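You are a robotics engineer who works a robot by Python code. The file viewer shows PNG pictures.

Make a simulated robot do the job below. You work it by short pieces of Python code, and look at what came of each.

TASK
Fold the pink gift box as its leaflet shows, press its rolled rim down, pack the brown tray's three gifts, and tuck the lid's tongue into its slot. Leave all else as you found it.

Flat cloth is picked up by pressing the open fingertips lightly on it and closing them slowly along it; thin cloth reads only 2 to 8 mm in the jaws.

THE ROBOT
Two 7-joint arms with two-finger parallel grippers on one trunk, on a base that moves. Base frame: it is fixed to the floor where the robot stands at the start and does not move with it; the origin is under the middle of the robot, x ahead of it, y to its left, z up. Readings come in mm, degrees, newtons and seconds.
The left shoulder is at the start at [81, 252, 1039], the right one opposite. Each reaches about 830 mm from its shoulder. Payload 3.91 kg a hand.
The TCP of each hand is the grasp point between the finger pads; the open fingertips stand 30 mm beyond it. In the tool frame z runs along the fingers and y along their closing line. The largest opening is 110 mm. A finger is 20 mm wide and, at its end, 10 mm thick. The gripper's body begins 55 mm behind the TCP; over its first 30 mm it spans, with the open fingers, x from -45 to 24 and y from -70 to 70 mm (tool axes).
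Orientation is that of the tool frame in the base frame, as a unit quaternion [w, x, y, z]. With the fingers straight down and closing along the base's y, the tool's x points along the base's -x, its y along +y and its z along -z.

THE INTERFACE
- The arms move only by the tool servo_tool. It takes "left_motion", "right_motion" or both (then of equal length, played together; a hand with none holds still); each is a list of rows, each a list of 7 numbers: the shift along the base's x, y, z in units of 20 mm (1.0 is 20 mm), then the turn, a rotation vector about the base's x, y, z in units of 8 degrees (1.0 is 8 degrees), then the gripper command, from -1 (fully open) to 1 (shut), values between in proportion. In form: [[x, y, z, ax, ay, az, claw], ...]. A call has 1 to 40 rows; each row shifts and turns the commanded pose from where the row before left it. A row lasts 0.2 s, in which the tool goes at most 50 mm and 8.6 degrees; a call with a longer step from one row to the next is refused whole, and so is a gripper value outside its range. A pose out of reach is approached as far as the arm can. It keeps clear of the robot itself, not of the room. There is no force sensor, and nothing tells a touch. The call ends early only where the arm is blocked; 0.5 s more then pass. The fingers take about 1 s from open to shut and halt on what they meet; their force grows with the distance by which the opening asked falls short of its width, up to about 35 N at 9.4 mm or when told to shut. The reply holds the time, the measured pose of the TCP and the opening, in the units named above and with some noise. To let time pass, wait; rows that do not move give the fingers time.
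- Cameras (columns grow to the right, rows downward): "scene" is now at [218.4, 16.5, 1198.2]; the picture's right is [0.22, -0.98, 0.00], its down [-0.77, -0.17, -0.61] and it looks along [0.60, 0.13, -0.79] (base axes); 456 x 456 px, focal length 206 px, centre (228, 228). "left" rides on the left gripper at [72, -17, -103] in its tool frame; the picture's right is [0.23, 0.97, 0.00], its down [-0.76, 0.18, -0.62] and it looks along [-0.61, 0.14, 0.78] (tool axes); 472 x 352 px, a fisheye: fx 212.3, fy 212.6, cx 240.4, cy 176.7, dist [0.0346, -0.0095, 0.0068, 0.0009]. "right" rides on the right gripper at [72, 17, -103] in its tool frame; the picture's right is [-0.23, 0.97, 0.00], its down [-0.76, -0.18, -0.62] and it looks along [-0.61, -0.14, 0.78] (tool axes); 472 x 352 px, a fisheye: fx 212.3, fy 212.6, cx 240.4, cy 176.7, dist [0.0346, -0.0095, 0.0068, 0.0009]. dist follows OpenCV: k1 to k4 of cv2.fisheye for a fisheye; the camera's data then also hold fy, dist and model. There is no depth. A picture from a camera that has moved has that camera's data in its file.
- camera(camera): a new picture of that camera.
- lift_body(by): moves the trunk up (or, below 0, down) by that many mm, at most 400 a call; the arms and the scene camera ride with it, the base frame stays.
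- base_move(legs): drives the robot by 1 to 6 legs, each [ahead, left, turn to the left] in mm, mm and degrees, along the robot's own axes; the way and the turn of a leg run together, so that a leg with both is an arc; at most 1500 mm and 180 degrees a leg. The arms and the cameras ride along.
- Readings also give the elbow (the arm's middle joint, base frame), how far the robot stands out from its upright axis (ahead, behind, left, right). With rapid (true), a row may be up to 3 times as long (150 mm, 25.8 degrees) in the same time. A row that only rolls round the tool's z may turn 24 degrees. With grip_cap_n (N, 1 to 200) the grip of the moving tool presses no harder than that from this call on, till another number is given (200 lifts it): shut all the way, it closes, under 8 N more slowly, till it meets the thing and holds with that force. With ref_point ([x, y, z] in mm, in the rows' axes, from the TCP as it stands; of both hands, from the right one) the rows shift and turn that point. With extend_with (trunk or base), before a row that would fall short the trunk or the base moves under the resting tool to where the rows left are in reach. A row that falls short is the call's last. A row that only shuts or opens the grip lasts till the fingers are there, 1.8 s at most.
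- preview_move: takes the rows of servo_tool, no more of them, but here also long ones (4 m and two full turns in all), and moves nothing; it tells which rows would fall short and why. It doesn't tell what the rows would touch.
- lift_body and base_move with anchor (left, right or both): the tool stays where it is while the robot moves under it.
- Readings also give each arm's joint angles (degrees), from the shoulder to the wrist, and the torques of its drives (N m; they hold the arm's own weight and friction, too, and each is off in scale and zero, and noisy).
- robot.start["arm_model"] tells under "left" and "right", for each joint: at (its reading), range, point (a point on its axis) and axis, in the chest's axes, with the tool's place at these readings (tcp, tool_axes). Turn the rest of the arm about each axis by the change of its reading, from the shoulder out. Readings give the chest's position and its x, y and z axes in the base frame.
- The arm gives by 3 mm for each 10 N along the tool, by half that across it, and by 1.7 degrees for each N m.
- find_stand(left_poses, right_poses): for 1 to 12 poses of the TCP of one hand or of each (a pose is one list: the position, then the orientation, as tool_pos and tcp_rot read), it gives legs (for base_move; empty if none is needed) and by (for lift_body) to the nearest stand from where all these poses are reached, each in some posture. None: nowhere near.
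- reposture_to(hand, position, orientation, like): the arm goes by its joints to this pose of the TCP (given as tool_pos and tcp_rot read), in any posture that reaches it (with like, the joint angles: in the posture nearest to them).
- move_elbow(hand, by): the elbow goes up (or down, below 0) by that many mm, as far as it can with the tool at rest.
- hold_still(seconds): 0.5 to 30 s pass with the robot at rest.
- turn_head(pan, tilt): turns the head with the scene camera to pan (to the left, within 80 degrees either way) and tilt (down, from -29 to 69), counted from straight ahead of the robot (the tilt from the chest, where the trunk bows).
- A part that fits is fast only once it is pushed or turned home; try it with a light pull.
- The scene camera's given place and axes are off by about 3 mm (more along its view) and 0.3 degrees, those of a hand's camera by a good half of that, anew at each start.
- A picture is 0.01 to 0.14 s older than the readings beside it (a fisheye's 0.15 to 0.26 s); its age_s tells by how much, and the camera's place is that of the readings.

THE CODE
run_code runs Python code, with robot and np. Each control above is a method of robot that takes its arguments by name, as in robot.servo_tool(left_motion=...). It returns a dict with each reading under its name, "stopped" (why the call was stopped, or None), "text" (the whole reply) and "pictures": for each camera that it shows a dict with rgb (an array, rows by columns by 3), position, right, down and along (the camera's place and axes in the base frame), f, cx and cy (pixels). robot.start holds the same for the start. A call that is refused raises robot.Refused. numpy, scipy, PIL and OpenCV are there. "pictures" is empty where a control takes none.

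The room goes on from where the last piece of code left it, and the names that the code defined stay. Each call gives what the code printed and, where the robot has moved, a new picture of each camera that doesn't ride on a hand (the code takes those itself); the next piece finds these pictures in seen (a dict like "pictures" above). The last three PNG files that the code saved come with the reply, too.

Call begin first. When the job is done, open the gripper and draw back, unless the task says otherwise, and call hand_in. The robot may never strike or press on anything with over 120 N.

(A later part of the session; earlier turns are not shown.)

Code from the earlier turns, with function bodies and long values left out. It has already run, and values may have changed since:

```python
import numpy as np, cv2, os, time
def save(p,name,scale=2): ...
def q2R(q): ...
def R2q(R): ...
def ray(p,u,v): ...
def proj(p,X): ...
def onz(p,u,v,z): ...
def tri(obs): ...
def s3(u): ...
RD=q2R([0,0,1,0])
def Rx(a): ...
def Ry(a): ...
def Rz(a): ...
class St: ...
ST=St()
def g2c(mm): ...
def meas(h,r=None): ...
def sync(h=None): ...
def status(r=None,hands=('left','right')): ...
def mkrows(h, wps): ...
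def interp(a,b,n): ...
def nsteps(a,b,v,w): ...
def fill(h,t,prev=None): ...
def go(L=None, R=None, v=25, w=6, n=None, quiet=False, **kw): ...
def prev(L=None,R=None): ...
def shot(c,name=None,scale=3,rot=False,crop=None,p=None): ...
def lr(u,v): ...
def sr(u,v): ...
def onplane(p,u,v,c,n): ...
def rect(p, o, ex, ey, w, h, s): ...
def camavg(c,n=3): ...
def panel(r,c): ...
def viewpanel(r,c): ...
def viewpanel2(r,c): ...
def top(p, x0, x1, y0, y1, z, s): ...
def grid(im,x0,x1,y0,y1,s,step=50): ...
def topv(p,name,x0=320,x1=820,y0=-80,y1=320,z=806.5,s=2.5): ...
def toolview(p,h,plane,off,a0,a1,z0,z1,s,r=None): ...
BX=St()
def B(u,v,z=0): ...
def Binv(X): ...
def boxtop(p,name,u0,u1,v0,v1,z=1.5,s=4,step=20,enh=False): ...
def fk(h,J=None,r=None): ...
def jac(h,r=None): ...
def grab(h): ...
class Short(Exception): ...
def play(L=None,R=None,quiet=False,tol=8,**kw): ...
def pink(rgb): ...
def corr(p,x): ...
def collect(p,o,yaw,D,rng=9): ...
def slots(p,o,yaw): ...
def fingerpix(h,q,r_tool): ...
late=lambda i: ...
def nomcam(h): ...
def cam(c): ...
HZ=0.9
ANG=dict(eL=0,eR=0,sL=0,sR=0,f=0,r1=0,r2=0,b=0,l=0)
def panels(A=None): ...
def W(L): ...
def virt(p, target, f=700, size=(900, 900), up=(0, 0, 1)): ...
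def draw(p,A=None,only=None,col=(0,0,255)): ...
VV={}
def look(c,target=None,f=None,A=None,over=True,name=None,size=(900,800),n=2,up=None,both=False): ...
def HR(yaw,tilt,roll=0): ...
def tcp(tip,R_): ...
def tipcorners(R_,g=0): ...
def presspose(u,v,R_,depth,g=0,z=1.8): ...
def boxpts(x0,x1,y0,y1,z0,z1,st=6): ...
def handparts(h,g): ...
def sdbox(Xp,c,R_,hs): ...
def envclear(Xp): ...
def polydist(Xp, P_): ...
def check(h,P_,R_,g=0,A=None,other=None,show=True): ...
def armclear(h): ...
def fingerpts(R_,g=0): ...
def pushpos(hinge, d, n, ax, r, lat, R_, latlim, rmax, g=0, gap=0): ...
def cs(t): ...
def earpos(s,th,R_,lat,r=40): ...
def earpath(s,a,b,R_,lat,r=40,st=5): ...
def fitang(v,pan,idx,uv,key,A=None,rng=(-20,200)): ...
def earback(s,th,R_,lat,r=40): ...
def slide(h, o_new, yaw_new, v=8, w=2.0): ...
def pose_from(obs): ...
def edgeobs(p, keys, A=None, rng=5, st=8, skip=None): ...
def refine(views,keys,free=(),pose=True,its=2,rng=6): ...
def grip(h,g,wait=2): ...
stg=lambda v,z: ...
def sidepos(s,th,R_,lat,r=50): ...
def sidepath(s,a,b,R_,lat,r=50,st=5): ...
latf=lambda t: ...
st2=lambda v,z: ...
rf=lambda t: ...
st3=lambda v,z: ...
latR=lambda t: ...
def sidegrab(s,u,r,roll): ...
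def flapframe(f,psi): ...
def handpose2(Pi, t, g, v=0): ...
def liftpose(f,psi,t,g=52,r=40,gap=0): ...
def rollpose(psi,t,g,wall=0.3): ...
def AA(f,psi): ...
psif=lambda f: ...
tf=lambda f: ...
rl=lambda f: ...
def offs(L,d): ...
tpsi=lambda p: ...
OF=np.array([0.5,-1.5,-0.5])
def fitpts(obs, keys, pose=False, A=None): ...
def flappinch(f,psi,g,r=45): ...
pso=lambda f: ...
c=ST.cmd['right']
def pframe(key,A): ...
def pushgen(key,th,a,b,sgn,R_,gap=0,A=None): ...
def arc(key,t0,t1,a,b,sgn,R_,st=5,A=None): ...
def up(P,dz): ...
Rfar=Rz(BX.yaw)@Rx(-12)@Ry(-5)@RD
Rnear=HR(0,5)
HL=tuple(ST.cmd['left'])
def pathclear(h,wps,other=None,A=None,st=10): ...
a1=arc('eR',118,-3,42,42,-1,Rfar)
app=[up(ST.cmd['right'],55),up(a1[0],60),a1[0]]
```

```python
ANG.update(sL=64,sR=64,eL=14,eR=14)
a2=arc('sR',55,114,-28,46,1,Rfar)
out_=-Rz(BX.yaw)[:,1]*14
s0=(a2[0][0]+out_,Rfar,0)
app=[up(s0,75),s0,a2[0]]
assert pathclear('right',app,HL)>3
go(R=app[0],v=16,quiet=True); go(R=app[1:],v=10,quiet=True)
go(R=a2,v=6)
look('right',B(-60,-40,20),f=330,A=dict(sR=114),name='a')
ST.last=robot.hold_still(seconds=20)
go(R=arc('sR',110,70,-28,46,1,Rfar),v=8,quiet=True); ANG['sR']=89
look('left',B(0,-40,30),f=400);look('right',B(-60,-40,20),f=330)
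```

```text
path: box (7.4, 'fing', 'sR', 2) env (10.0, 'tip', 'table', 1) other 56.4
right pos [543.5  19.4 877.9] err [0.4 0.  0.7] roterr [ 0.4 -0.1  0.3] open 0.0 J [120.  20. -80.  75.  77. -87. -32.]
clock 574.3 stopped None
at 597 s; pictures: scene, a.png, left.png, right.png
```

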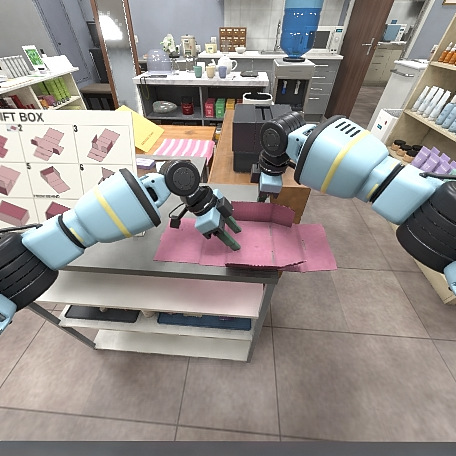

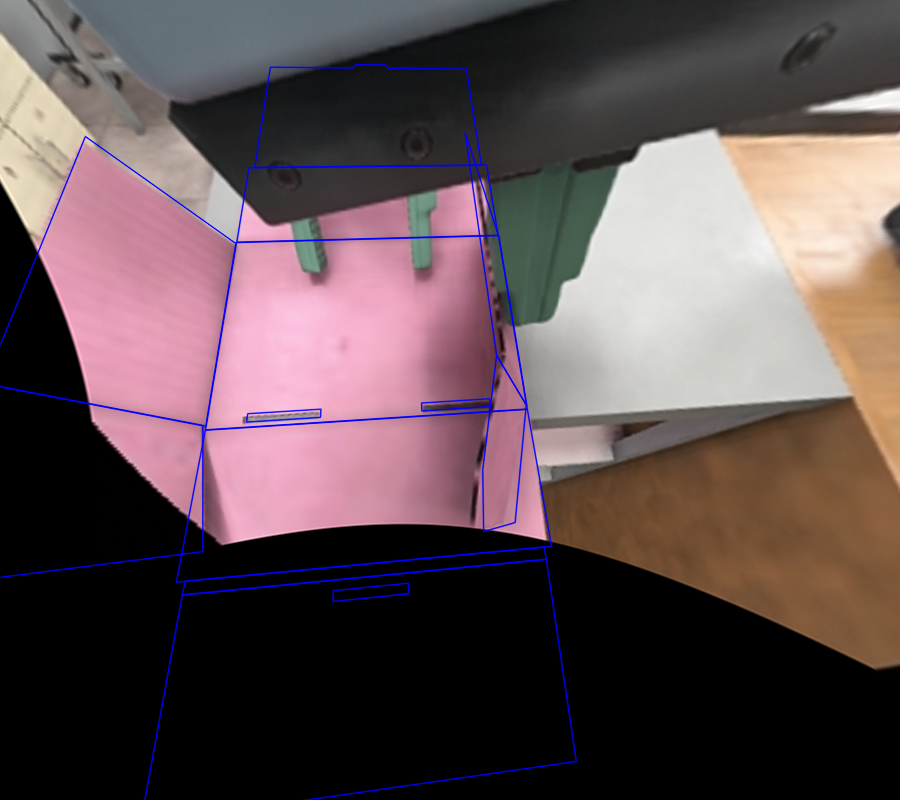

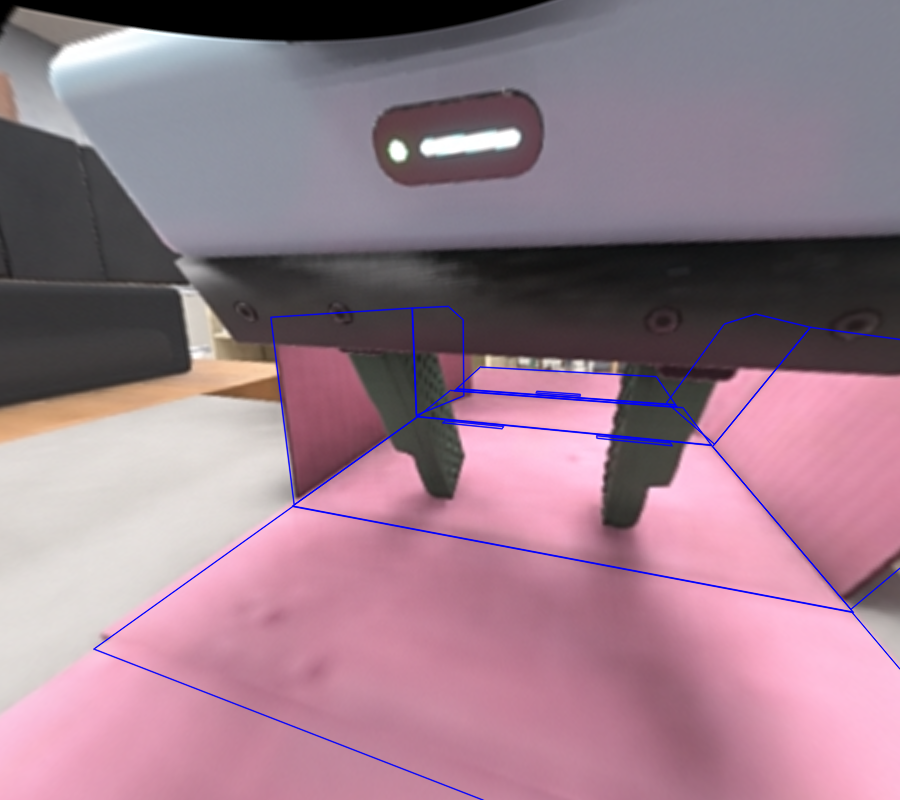

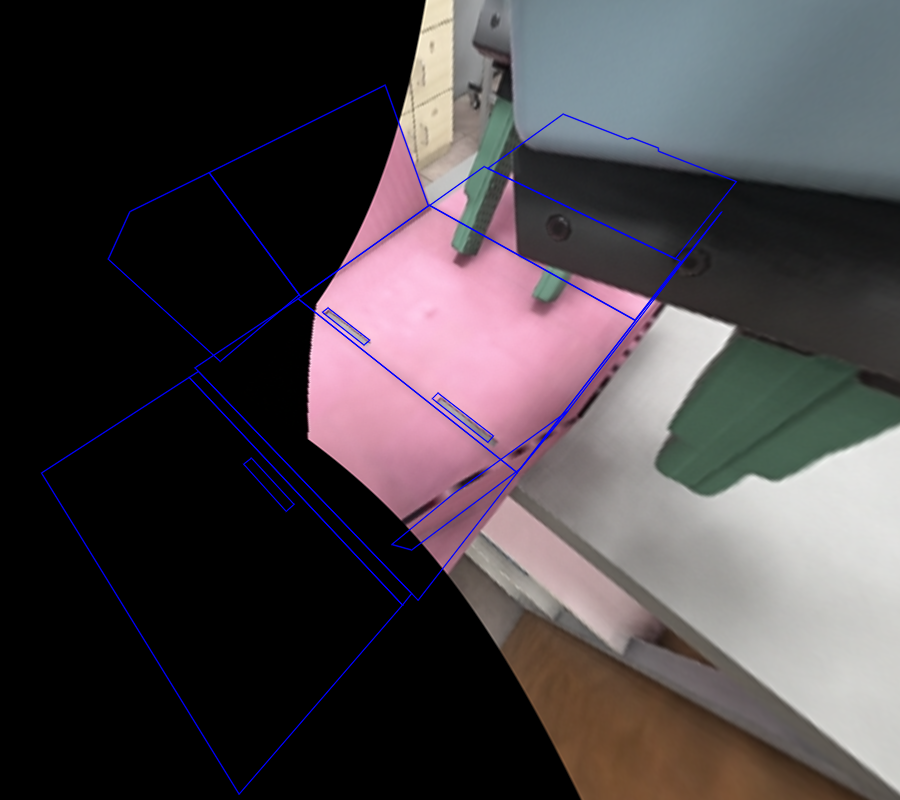

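```python
go(R=arc('sR',75,116,-28,46,1,Rfar),v=7,quiet=True); ST.last=robot.hold_still(seconds=12)
go(R=arc('sR',110,70,-28,46,1,Rfar),v=8,quiet=True); ANG.update(sR=89.5,eR=24)
a2=arc('sL',52,116,-28,46,1,Rnear)
s0=(a2[0][0]+Rz(BX.yaw)[:,1]*12,Rnear,0)
app=[(ST.cmd['right'][0]+[12,0,65],Rfar,0),up(s0,75),s0,a2[0]]
assert pathclear('right',app,HL)>3
go(R=app[:2],v=16,quiet=True); go(R=app[2:],v=10,quiet=True)
go(R=a2,v=6)
look('right',B(-60,40,20),f=330,A=dict(sL=116),name='a')
ST.last=robot.hold_still(seconds=25)
go(R=arc('sL',110,70,-28,46,1,Rnear),v=8,quiet=True); ANG['sL']=89.5
go(R=[(ST.cmd['right'][0]+[-10,0,70],),(B(-70,0,150),HR(0,10))],v=16,quiet=True)
look('left',B(0,0,30),f=360);look('right',B(-60,0,20),f=450)
```

```text
path: box (11.7, 'fing', 'sL', 3) env (29.0, 'tip', 'table', 3) other 57.0
right pos [404.6  29.8 878.5] err [-1.   0.2  1.2] roterr [ 0.   0.  -0.2] open 0.0 J [117.  27. -78. 101.  87. -96. -12.]
clock 625.8 stopped None
at 656 s; pictures: scene, a.png, left.png, right.png
```

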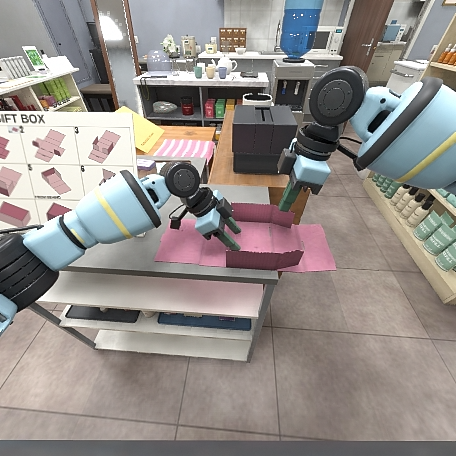

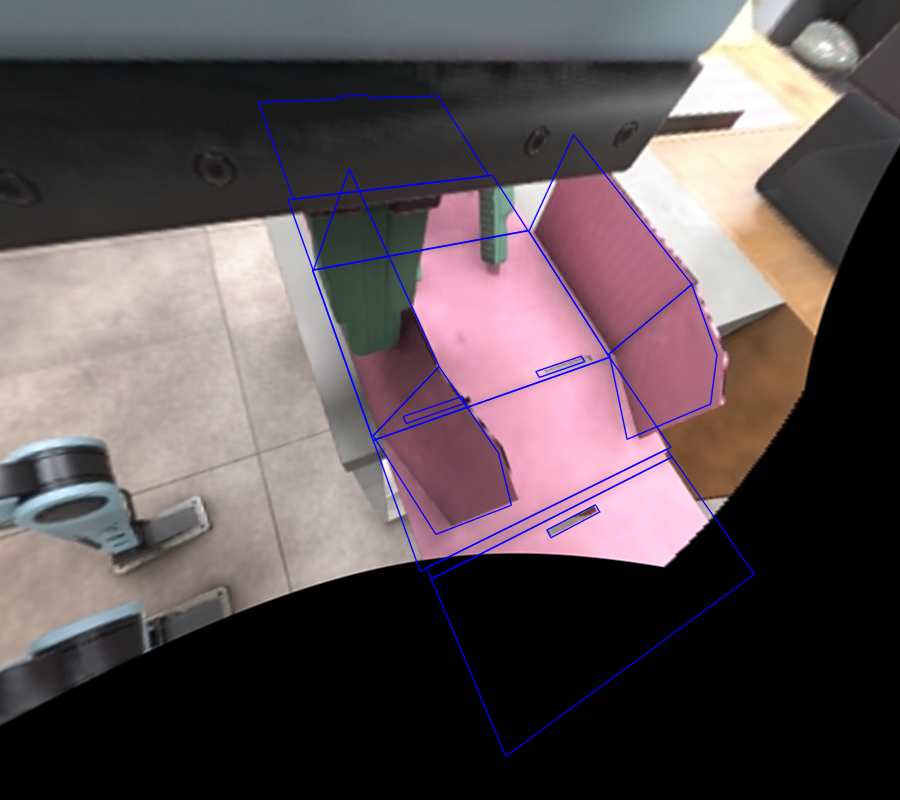

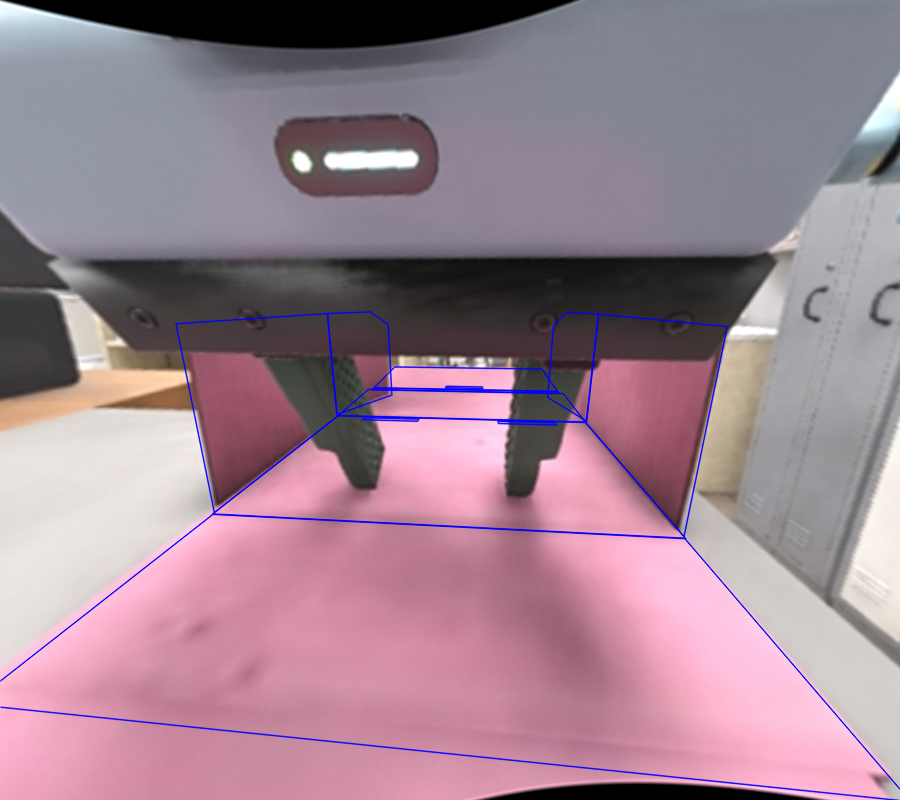

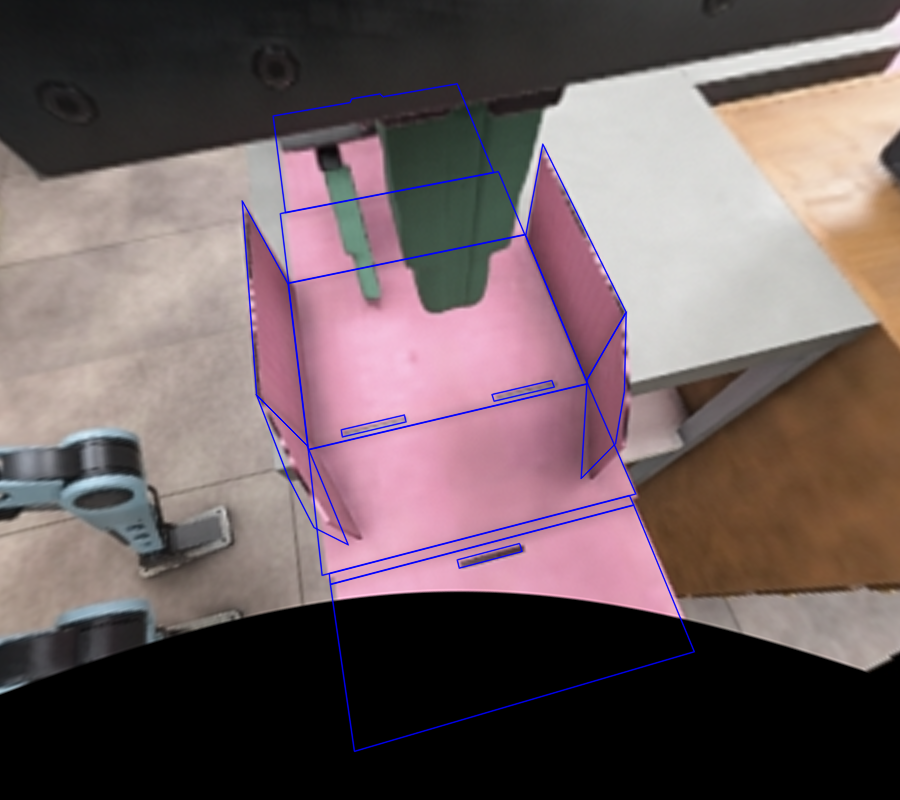

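```python
ANG.update(sL=90,sR=90,eL=20,eR=20,f=0)
a3=arc('eL',0,120,44,28,1,Rnear)
app=[up(a3[0],70),a3[0]]
assert pathclear('right',app,HL)>3; check('right',*a3[-1],A=dict(eL=120),other=HL)
go(R=app[0],v=16,quiet=True); go(R=app[1],v=10,quiet=True)
go(R=a3,v=7)
go(R=arc('eL',110,65,44,28,1,Rnear,10),v=10,quiet=True); ANG['eL']=82
Rfar2=Rz(BX.yaw)@Rx(-6)@Ry(-5)@RD
a3=arc('eR',0,120,44,28,1,Rfar2)
app=[up(ST.cmd['right'],60),up(a3[0],60),a3[0]]
prev(R=app)
assert pathclear('right',app,HL)>3; check('right',*a3[-1],A=dict(eR=120),other=HL)
go(R=app[:2],v=16,quiet=True); go(R=app[2],v=10,quiet=True)
go(R=a3,v=7)
go(R=arc('eR',110,65,44,28,1,Rfar2,10),v=10,quiet=True); ANG['eR']=82
go(R=[up(ST.cmd['right'],60),(B(-30,0,150),HR(0,0),60)],v=16,quiet=True)
look('scene',B(-40,0,30),f=1500);look('right',B(-60,0,20),f=500)
```

```text
path: box (12.4, 'fing', 'eL', 1) env (40.4, 'tip', 'table', 1) other 104.7
tip:table 28.0 [('eL', -0.1), ('base', 26.2)] | fing:table 57.9 [('eL', 0.2)] | body:table 112.4 [] | cam:table 161.5 [] | wrist:table 167.4 [] | other 59.3
right pos [436.2   5.7 859.6] err [-2.   0.1  0.1] roterr [ 0.5 -0.   0.1] open 0.0 J [115.  29. -78.  96.  86. -94. -20.]
clock 664.9 stopped None
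every row is in reach
path: box (12.6, 'fing', 'eR', 2) env (40.3, 'tip', 'table', 2) other 101.3
tip:table 27.0 [('eR', -0.1), ('base', 25.2)] | fing:table 56.3 [('eR', 1.7)] | body:table 104.9 [] | cam:table 157.4 [] | wrist:table 163.0 [] | other 58.0
right pos [507.7   1.7 859.8] err [-0.6  1.2  0.5] roterr [ 0.2 -0.2  0.3] open 0.0 J [117.  24. -79.  82.  80. -90. -30.]
clock 677.1 stopped None
at 682 s; pictures: scene, scene.png, right.png
```

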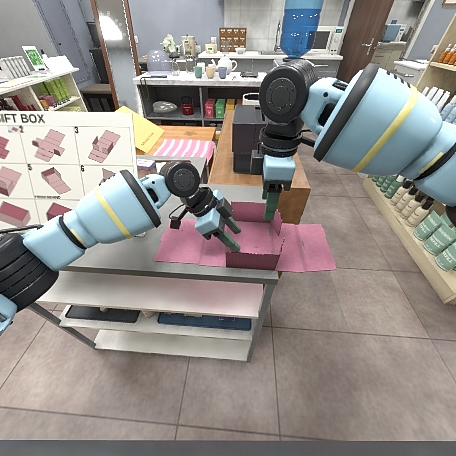

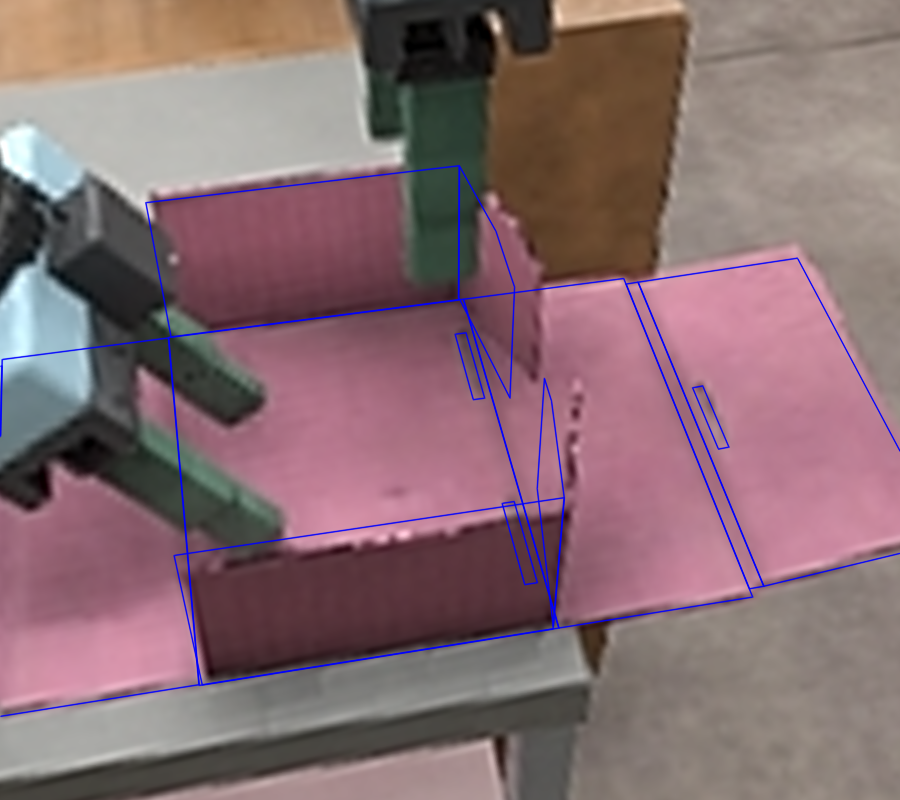

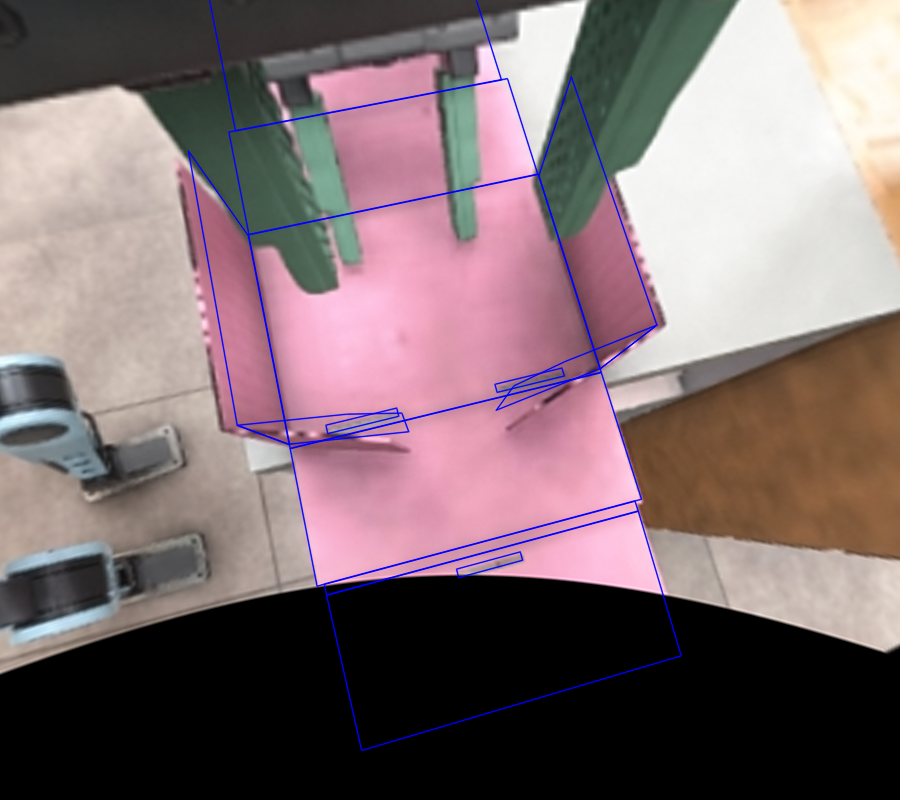

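```python
v=VV['right']; s=VV['scene']
def setmodel():
    pass
fitpts([(v,(223,432),'sL',3),(v,(663,324),'sR',3),(v,(409,450),'eL',4),(v,(507,429),'eR',4),(s,(569,507),'sL',3),(s,(538,380),'eR',4),(s,(578,385),'eL',3),(s,(543,270),'eR',3)],['sL','sR','eL','eR'])
look('left',B(0,0,30),f=360)
```

```text
{'sL': 85.8, 'sR': 87.7, 'eL': 72.5, 'eR': 70.6} [] res mm [ 0.1 -2.1 -0.1 -0.5 -0.8  0.2  0.5  0.2 -0.5  1.2 -0.2  1.4 -0.  -2.  -0.1 -0.6]
at 682 s; pictures: left.png
```

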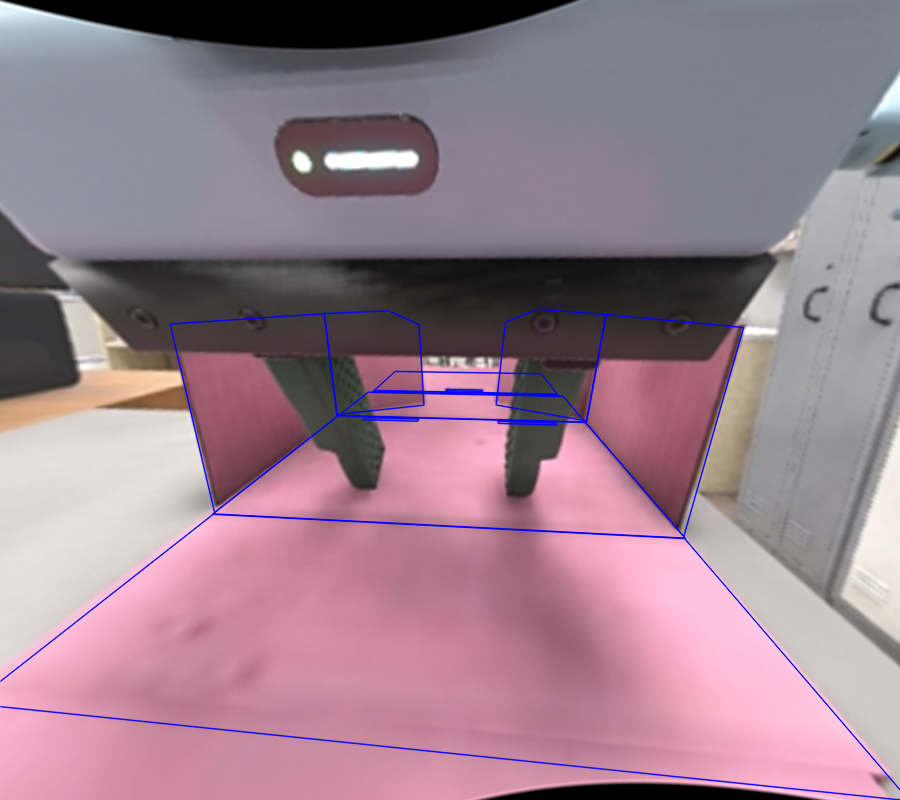

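```python
Rq=HR(0,25); E=lambda u,z:(tcp(B(u,0,z),Rq),Rq,50)
app=[E(-125,90),E(-103,13)]
assert pathclear('right',app,HL)>3
check('right',*E(-54,13),A=dict(eL=107,eR=107),other=HL)
go(R=app,v=14,quiet=True)
go(R=E(-54,13),v=5)
look('scene',B(-40,0,30),f=1500,A=dict(eL=107,eR=107),name='a')
ST.last=robot.hold_still(seconds=22)
go(R=E(-100,13),v=8,quiet=True)
go(R=[E(-110,90),(B(-30,0,150),HR(0,0),60)],v=16,quiet=True)
ANG.update(eL=83,eR=83)
look('scene',B(-40,0,30),f=1500);look('right',B(-60,0,20),f=500)
```

```text
path: box (7.0, 'tip', 'f', 1) env (33.3, 'tip', 'table', 1) other 74.3
tip:table 8.8 [('eR', -0.4), ('eL', -0.3)] | fing:table 37.4 [('eR', 10.8), ('eL', 11.3)] | body:table 91.9 [] | cam:table 143.0 [] | wrist:table 147.0 [] | other 69.2
right pos [473.3 -12.  843.2] err [-0.4 -0.4  2.3] roterr [ 0.2 -0.4  0.1] open 49.8 J [108.  36. -72.  91.  91. -78. -34.]
clock 687.2 stopped None
at 714 s; pictures: scene, a.png, scene.png, right.png
```

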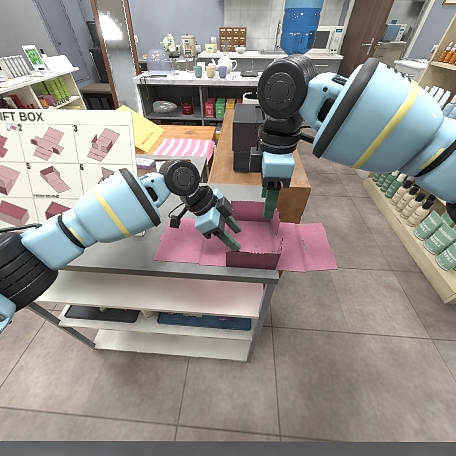

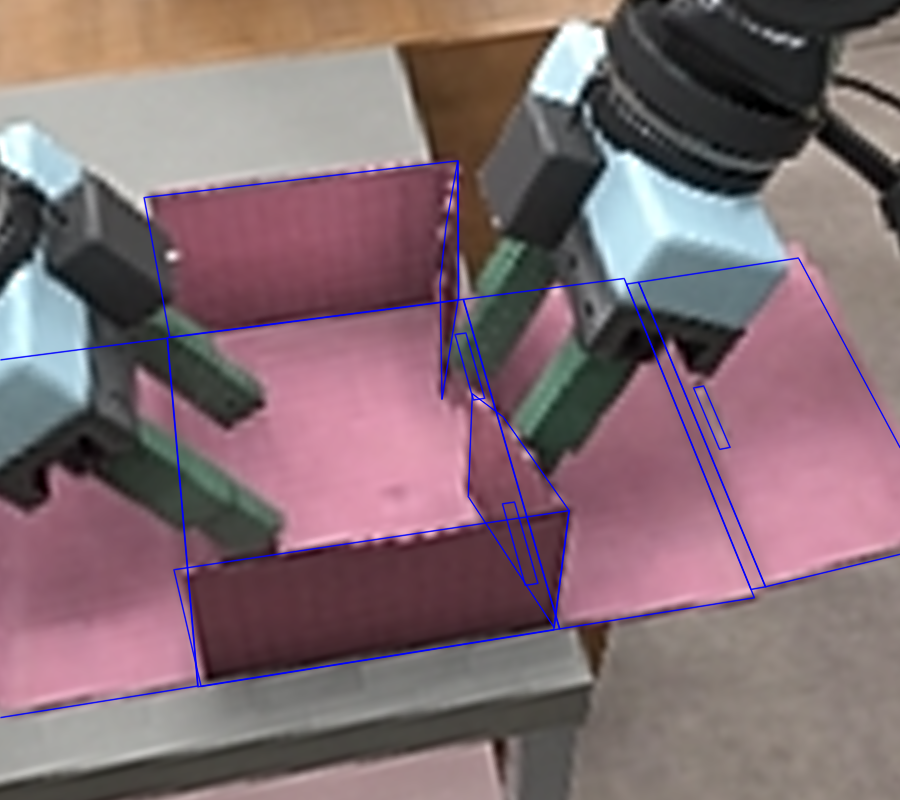

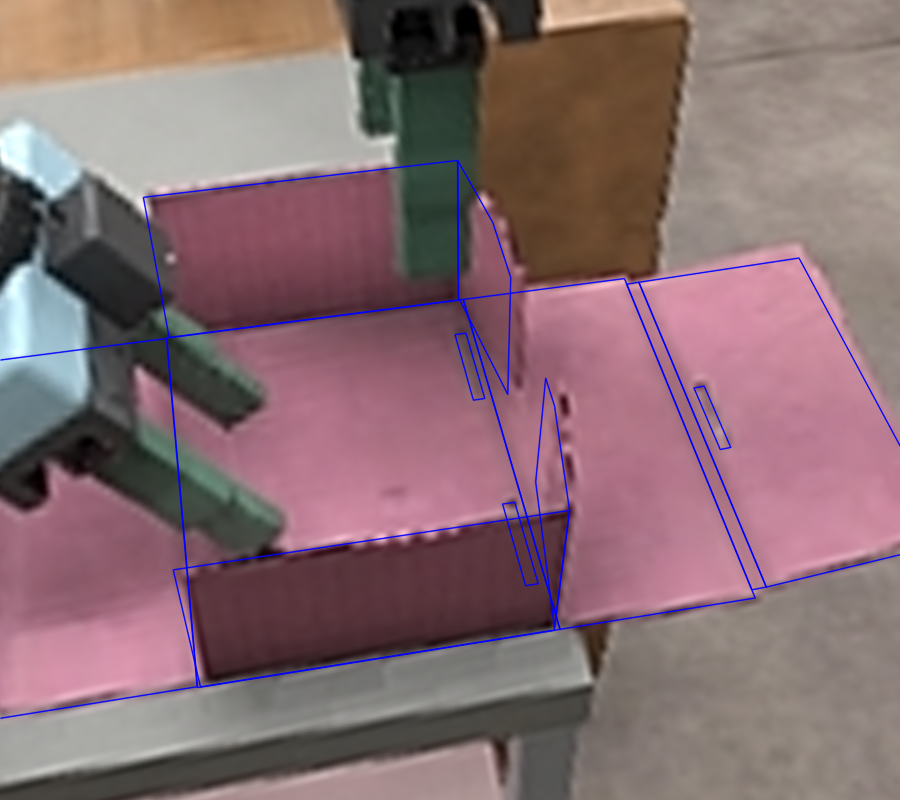

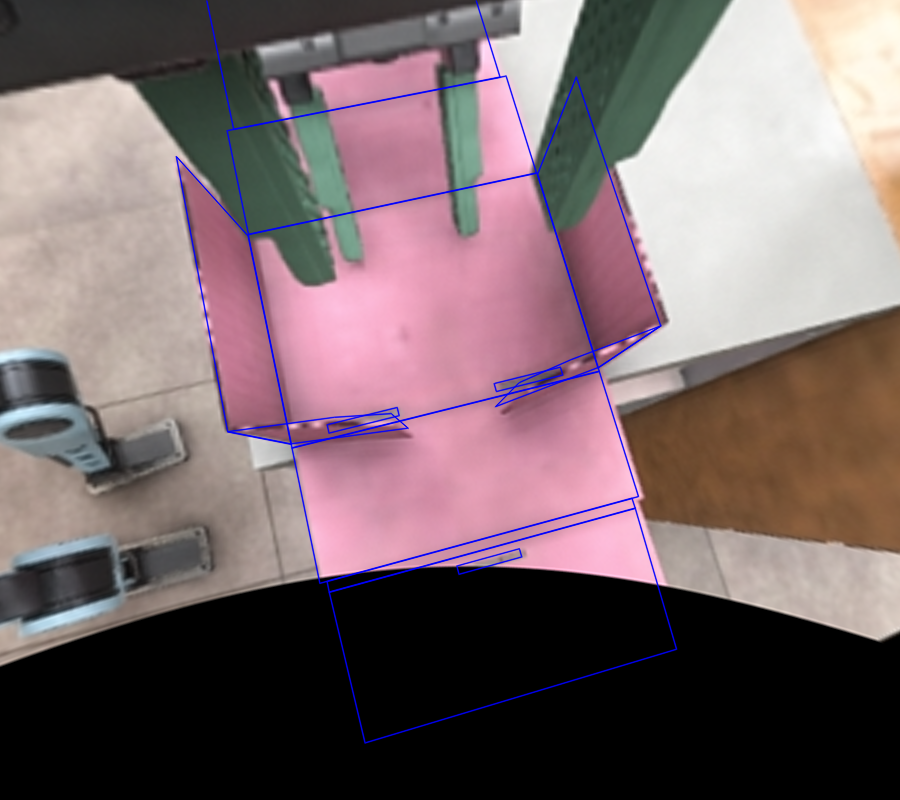

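```python
ANG.update(eL=78,eR=79,f=1,r1=3,r2=3)
P1=[liftpose(f,psif(f),tf(f),r=rl(f)) for f in np.arange(0,91,3)]
S1=[liftpose(0,0,80,r=100,gap=-70),liftpose(0,0,80,r=100,gap=10),liftpose(0,0,80,r=42,gap=10)]
app=[(B(-130,0,160),HR(0,30,45),52)]+S1
assert pathclear('right',app,HL)>3
prev(R=app)
go(R=app[:3],v=20,quiet=True); go(R=app[3],v=10,quiet=True)
go(R=offs([liftpose(0,0,80,r=42)]+P1[1:],OF),n=1)
ST.last=robot.hold_still(seconds=8)
look('scene',B(-40,0,50),f=1400,A=AA(90,25),name='a')
go(R=offs([rollpose(p_,tpsi(p_),52)[0] for p_ in np.arange(27.5,56,2.5)],OF),n=1)
look('scene',B(-40,0,50),f=1400,A=AA(90,55));look('right',B(-55,30,60),f=420,A=AA(90,55))
```

```text
path: box (15.5, 'fing', 'r2', 3) env (108.4, 'tip', 'table', 3) other 73.3
every row is in reach
right pos [472.2 -27.7 892.5] err [-0.8  1.1  2.5] roterr [-0.2 -0.5 -0.2] open 51.9 J [ 89.  46. -54.  91. 127. -56.  25.]
clock 727.2 stopped None
right pos [473.9 -14.5 895.4] err [-0.1  1.   2.3] roterr [-0.2 -0.4 -0.1] open 52.0 J [104.  44. -66.  93. 111. -62.  43.]
clock 737.9 stopped None
at 738 s; pictures: scene, a.png, scene.png, right.png
```

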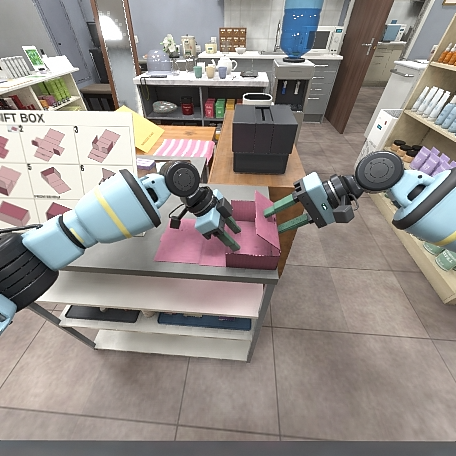

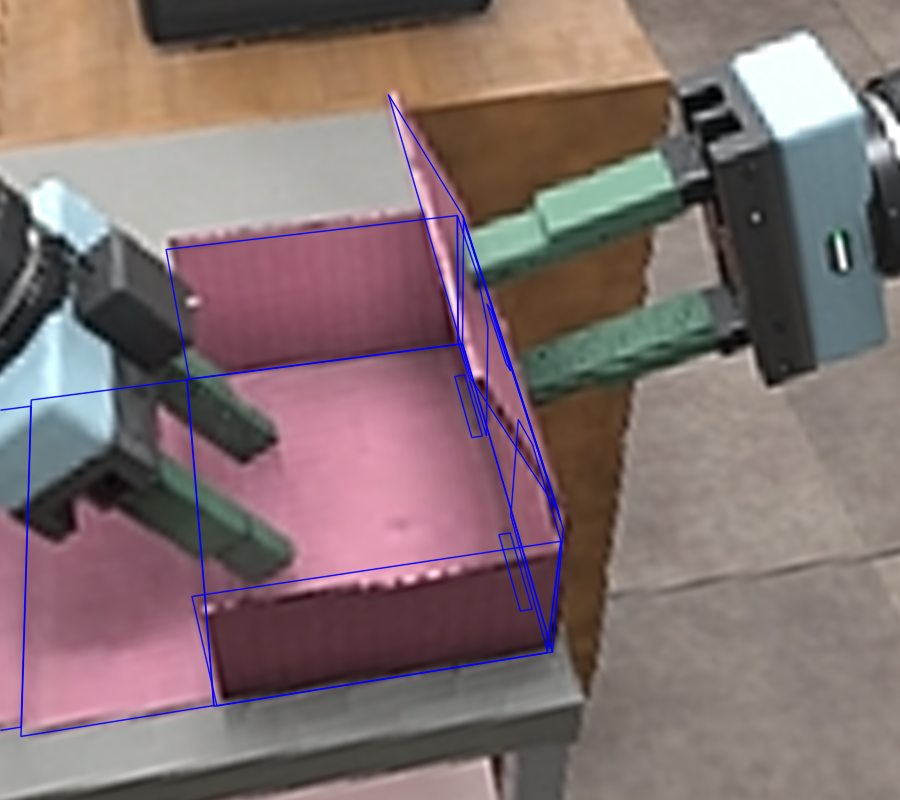

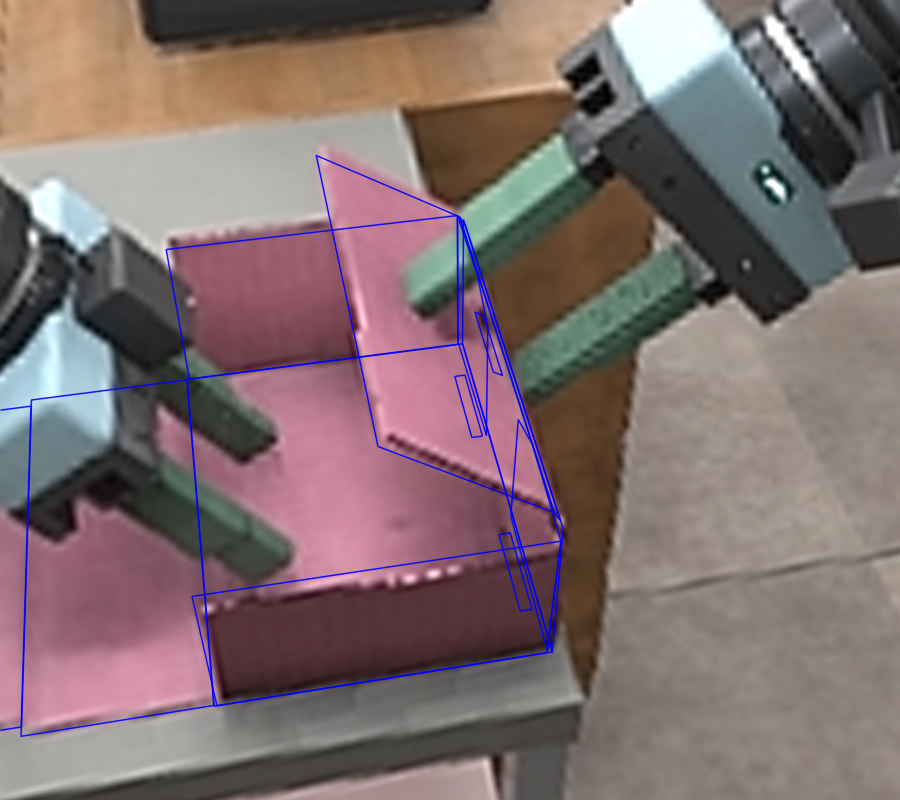

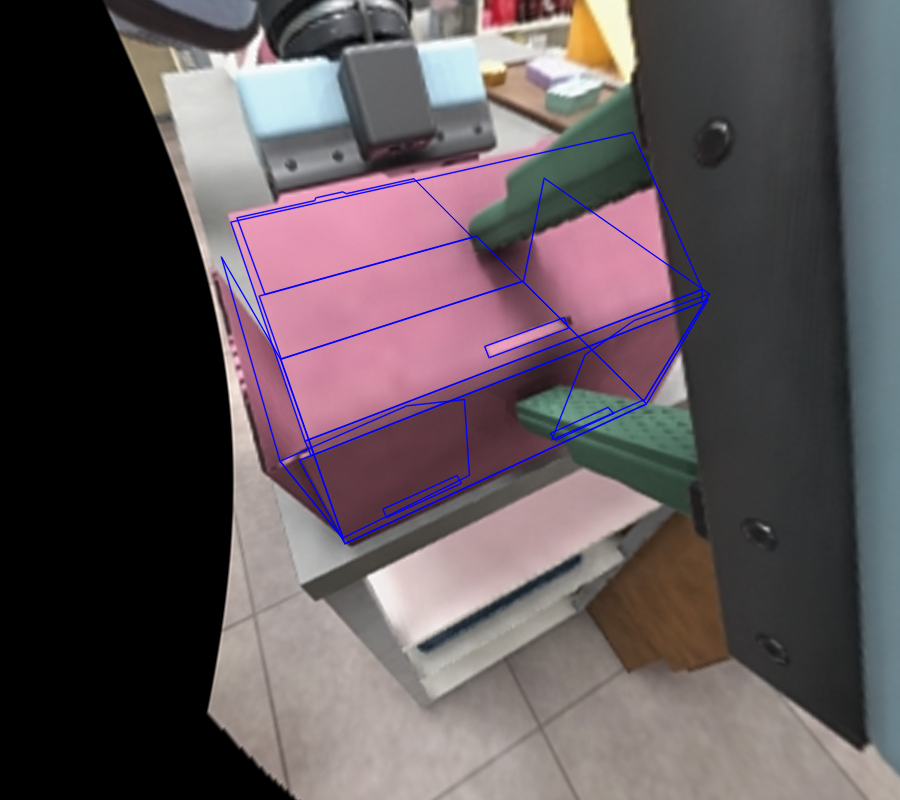

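```python
OF=np.array([0.3,-1.2,-1.5])
def stage(ps_):
    r=go(R=offs([rollpose(p_,tpsi(p_),52)[0] for p_ in ps_],OF),n=1,quiet=True)
    e=Rz(-BX.yaw)@(meas('right')[0]-ST.cmd['right'][0]); print(ps_[-1],'err box',e,r['right_joint torques']); return e
for a in (57.5,67.5,77.5):
    e=stage(np.arange(a,a+8,2.5))
    if e[2]>4.2: break
else: stage([87.5,90])
look('scene',B(-40,0,50),f=1400,A=AA(90,90));look('right',B(-55,30,60),f=420,A=AA(90,90));look('left',B(-60,0,30),f=600,A=AA(90,90))
```

```text
65.0 err box [ 0.2 -0.5  2.9] [17.09, 1.78, 5.64, 3.4, 0.46, 0.43, 0.13]
75.0 err box [ 0.8 -0.1  2.5] [16.55, 1.4, 5.23, 3.37, 0.46, 0.19, 0.06]
85.0 err box [ 0.5 -0.   1.4] [17.52, 1.71, 5.44, 2.13, 0.22, 0.31, 0.09]
90 err box [0.4 0.2 4. ] [17.18, 2.1, 5.07, 2.33, 0.46, -0.12, 0.08]
at 742 s; pictures: scene, scene.png, right.png, left.png
```

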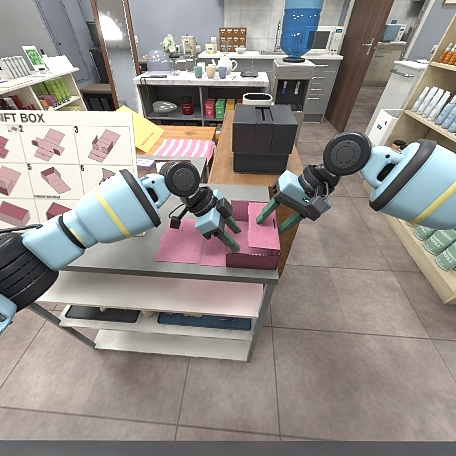

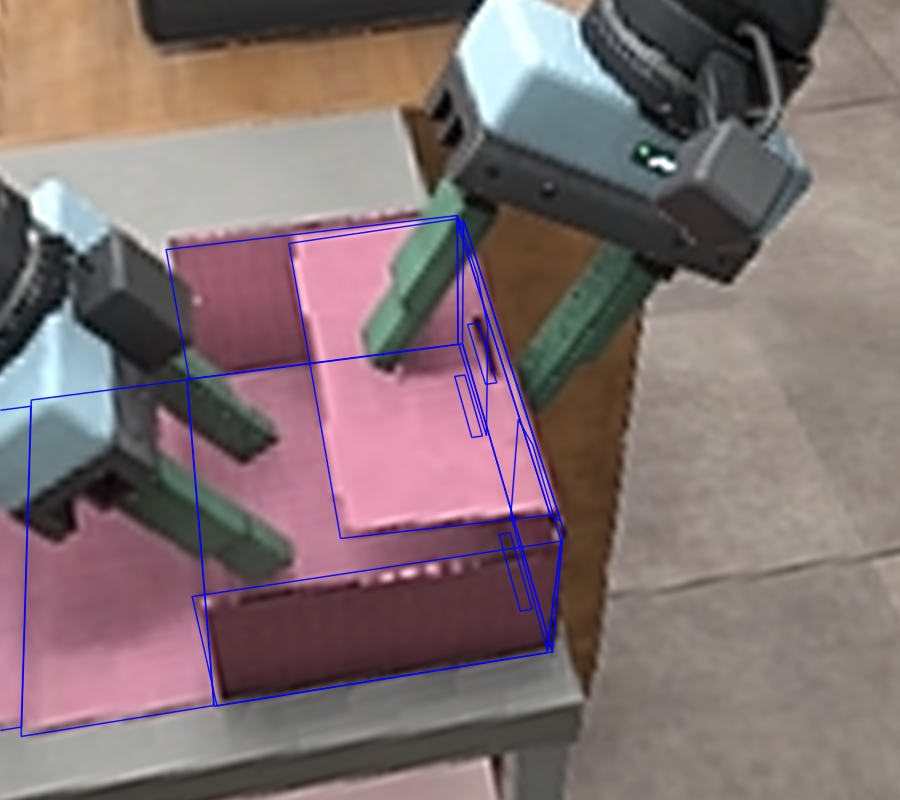

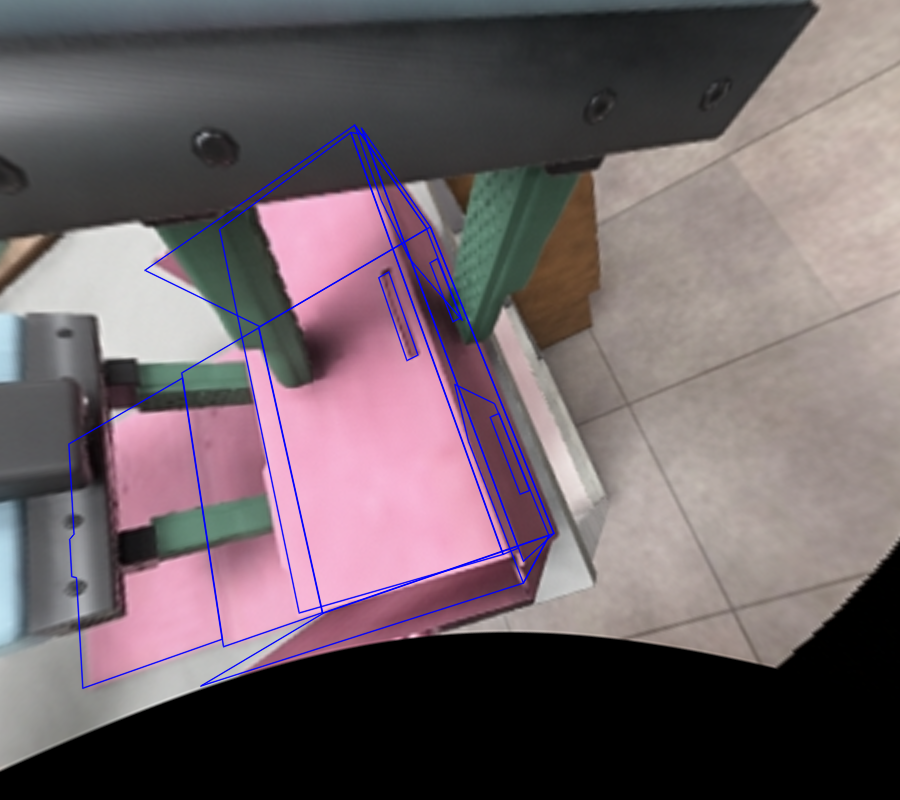

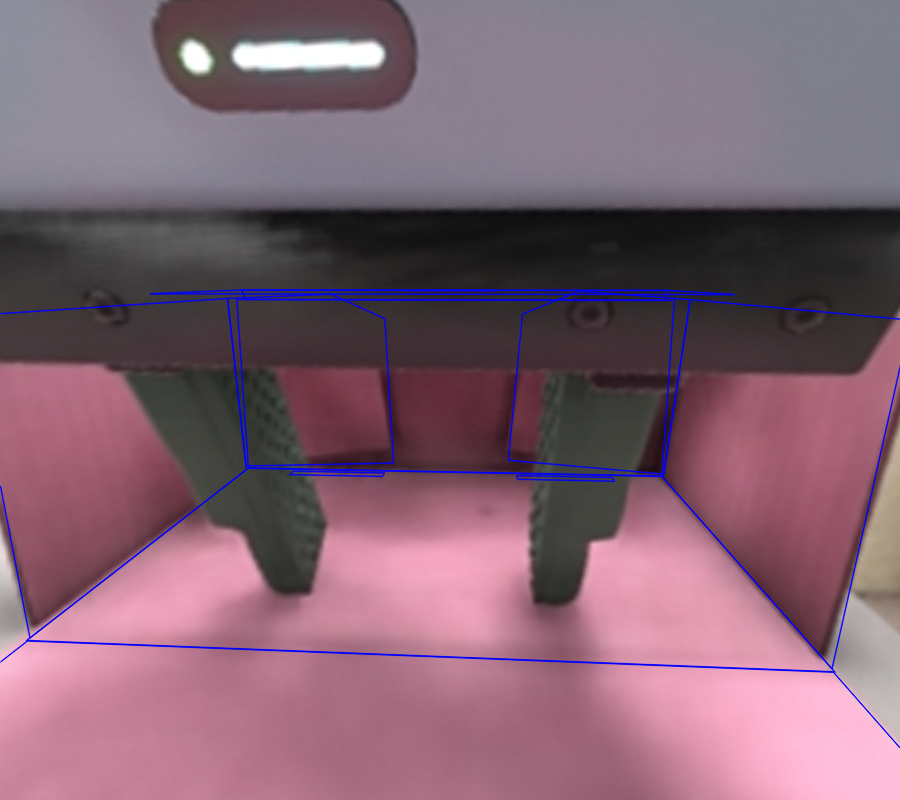

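```python
for a in (92.5,97.5,102.5,107.5):
    e=stage(np.arange(a,a+3,2.5)); last=a+2.5
    if e[2]>5: break
print(meas('left')[0])
look('scene',B(-40,0,50),f=1400,A=AA(90,last));look('right',B(-55,30,60),f=420,A=AA(90,last));look('left',B(-60,0,30),f=600,A=AA(90,last))
```

```text
95.0 err box [-0.2 -0.3  2.5] [17.54, 1.33, 4.75, 2.4, -0.04, 0.06, 0.12]
100.0 err box [-0.1 -0.3  4.4] [16.5, 0.69, 4.15, 2.63, 0.25, -0.04, 0.06]
105.0 err box [0.8 0.2 5.1] [16.43, 1.93, 4.3, 2.34, 0.25, 0.01, 0.08]
[483.3 102.4 831.8]
at 745 s; pictures: scene, scene.png, right.png, left.png
```

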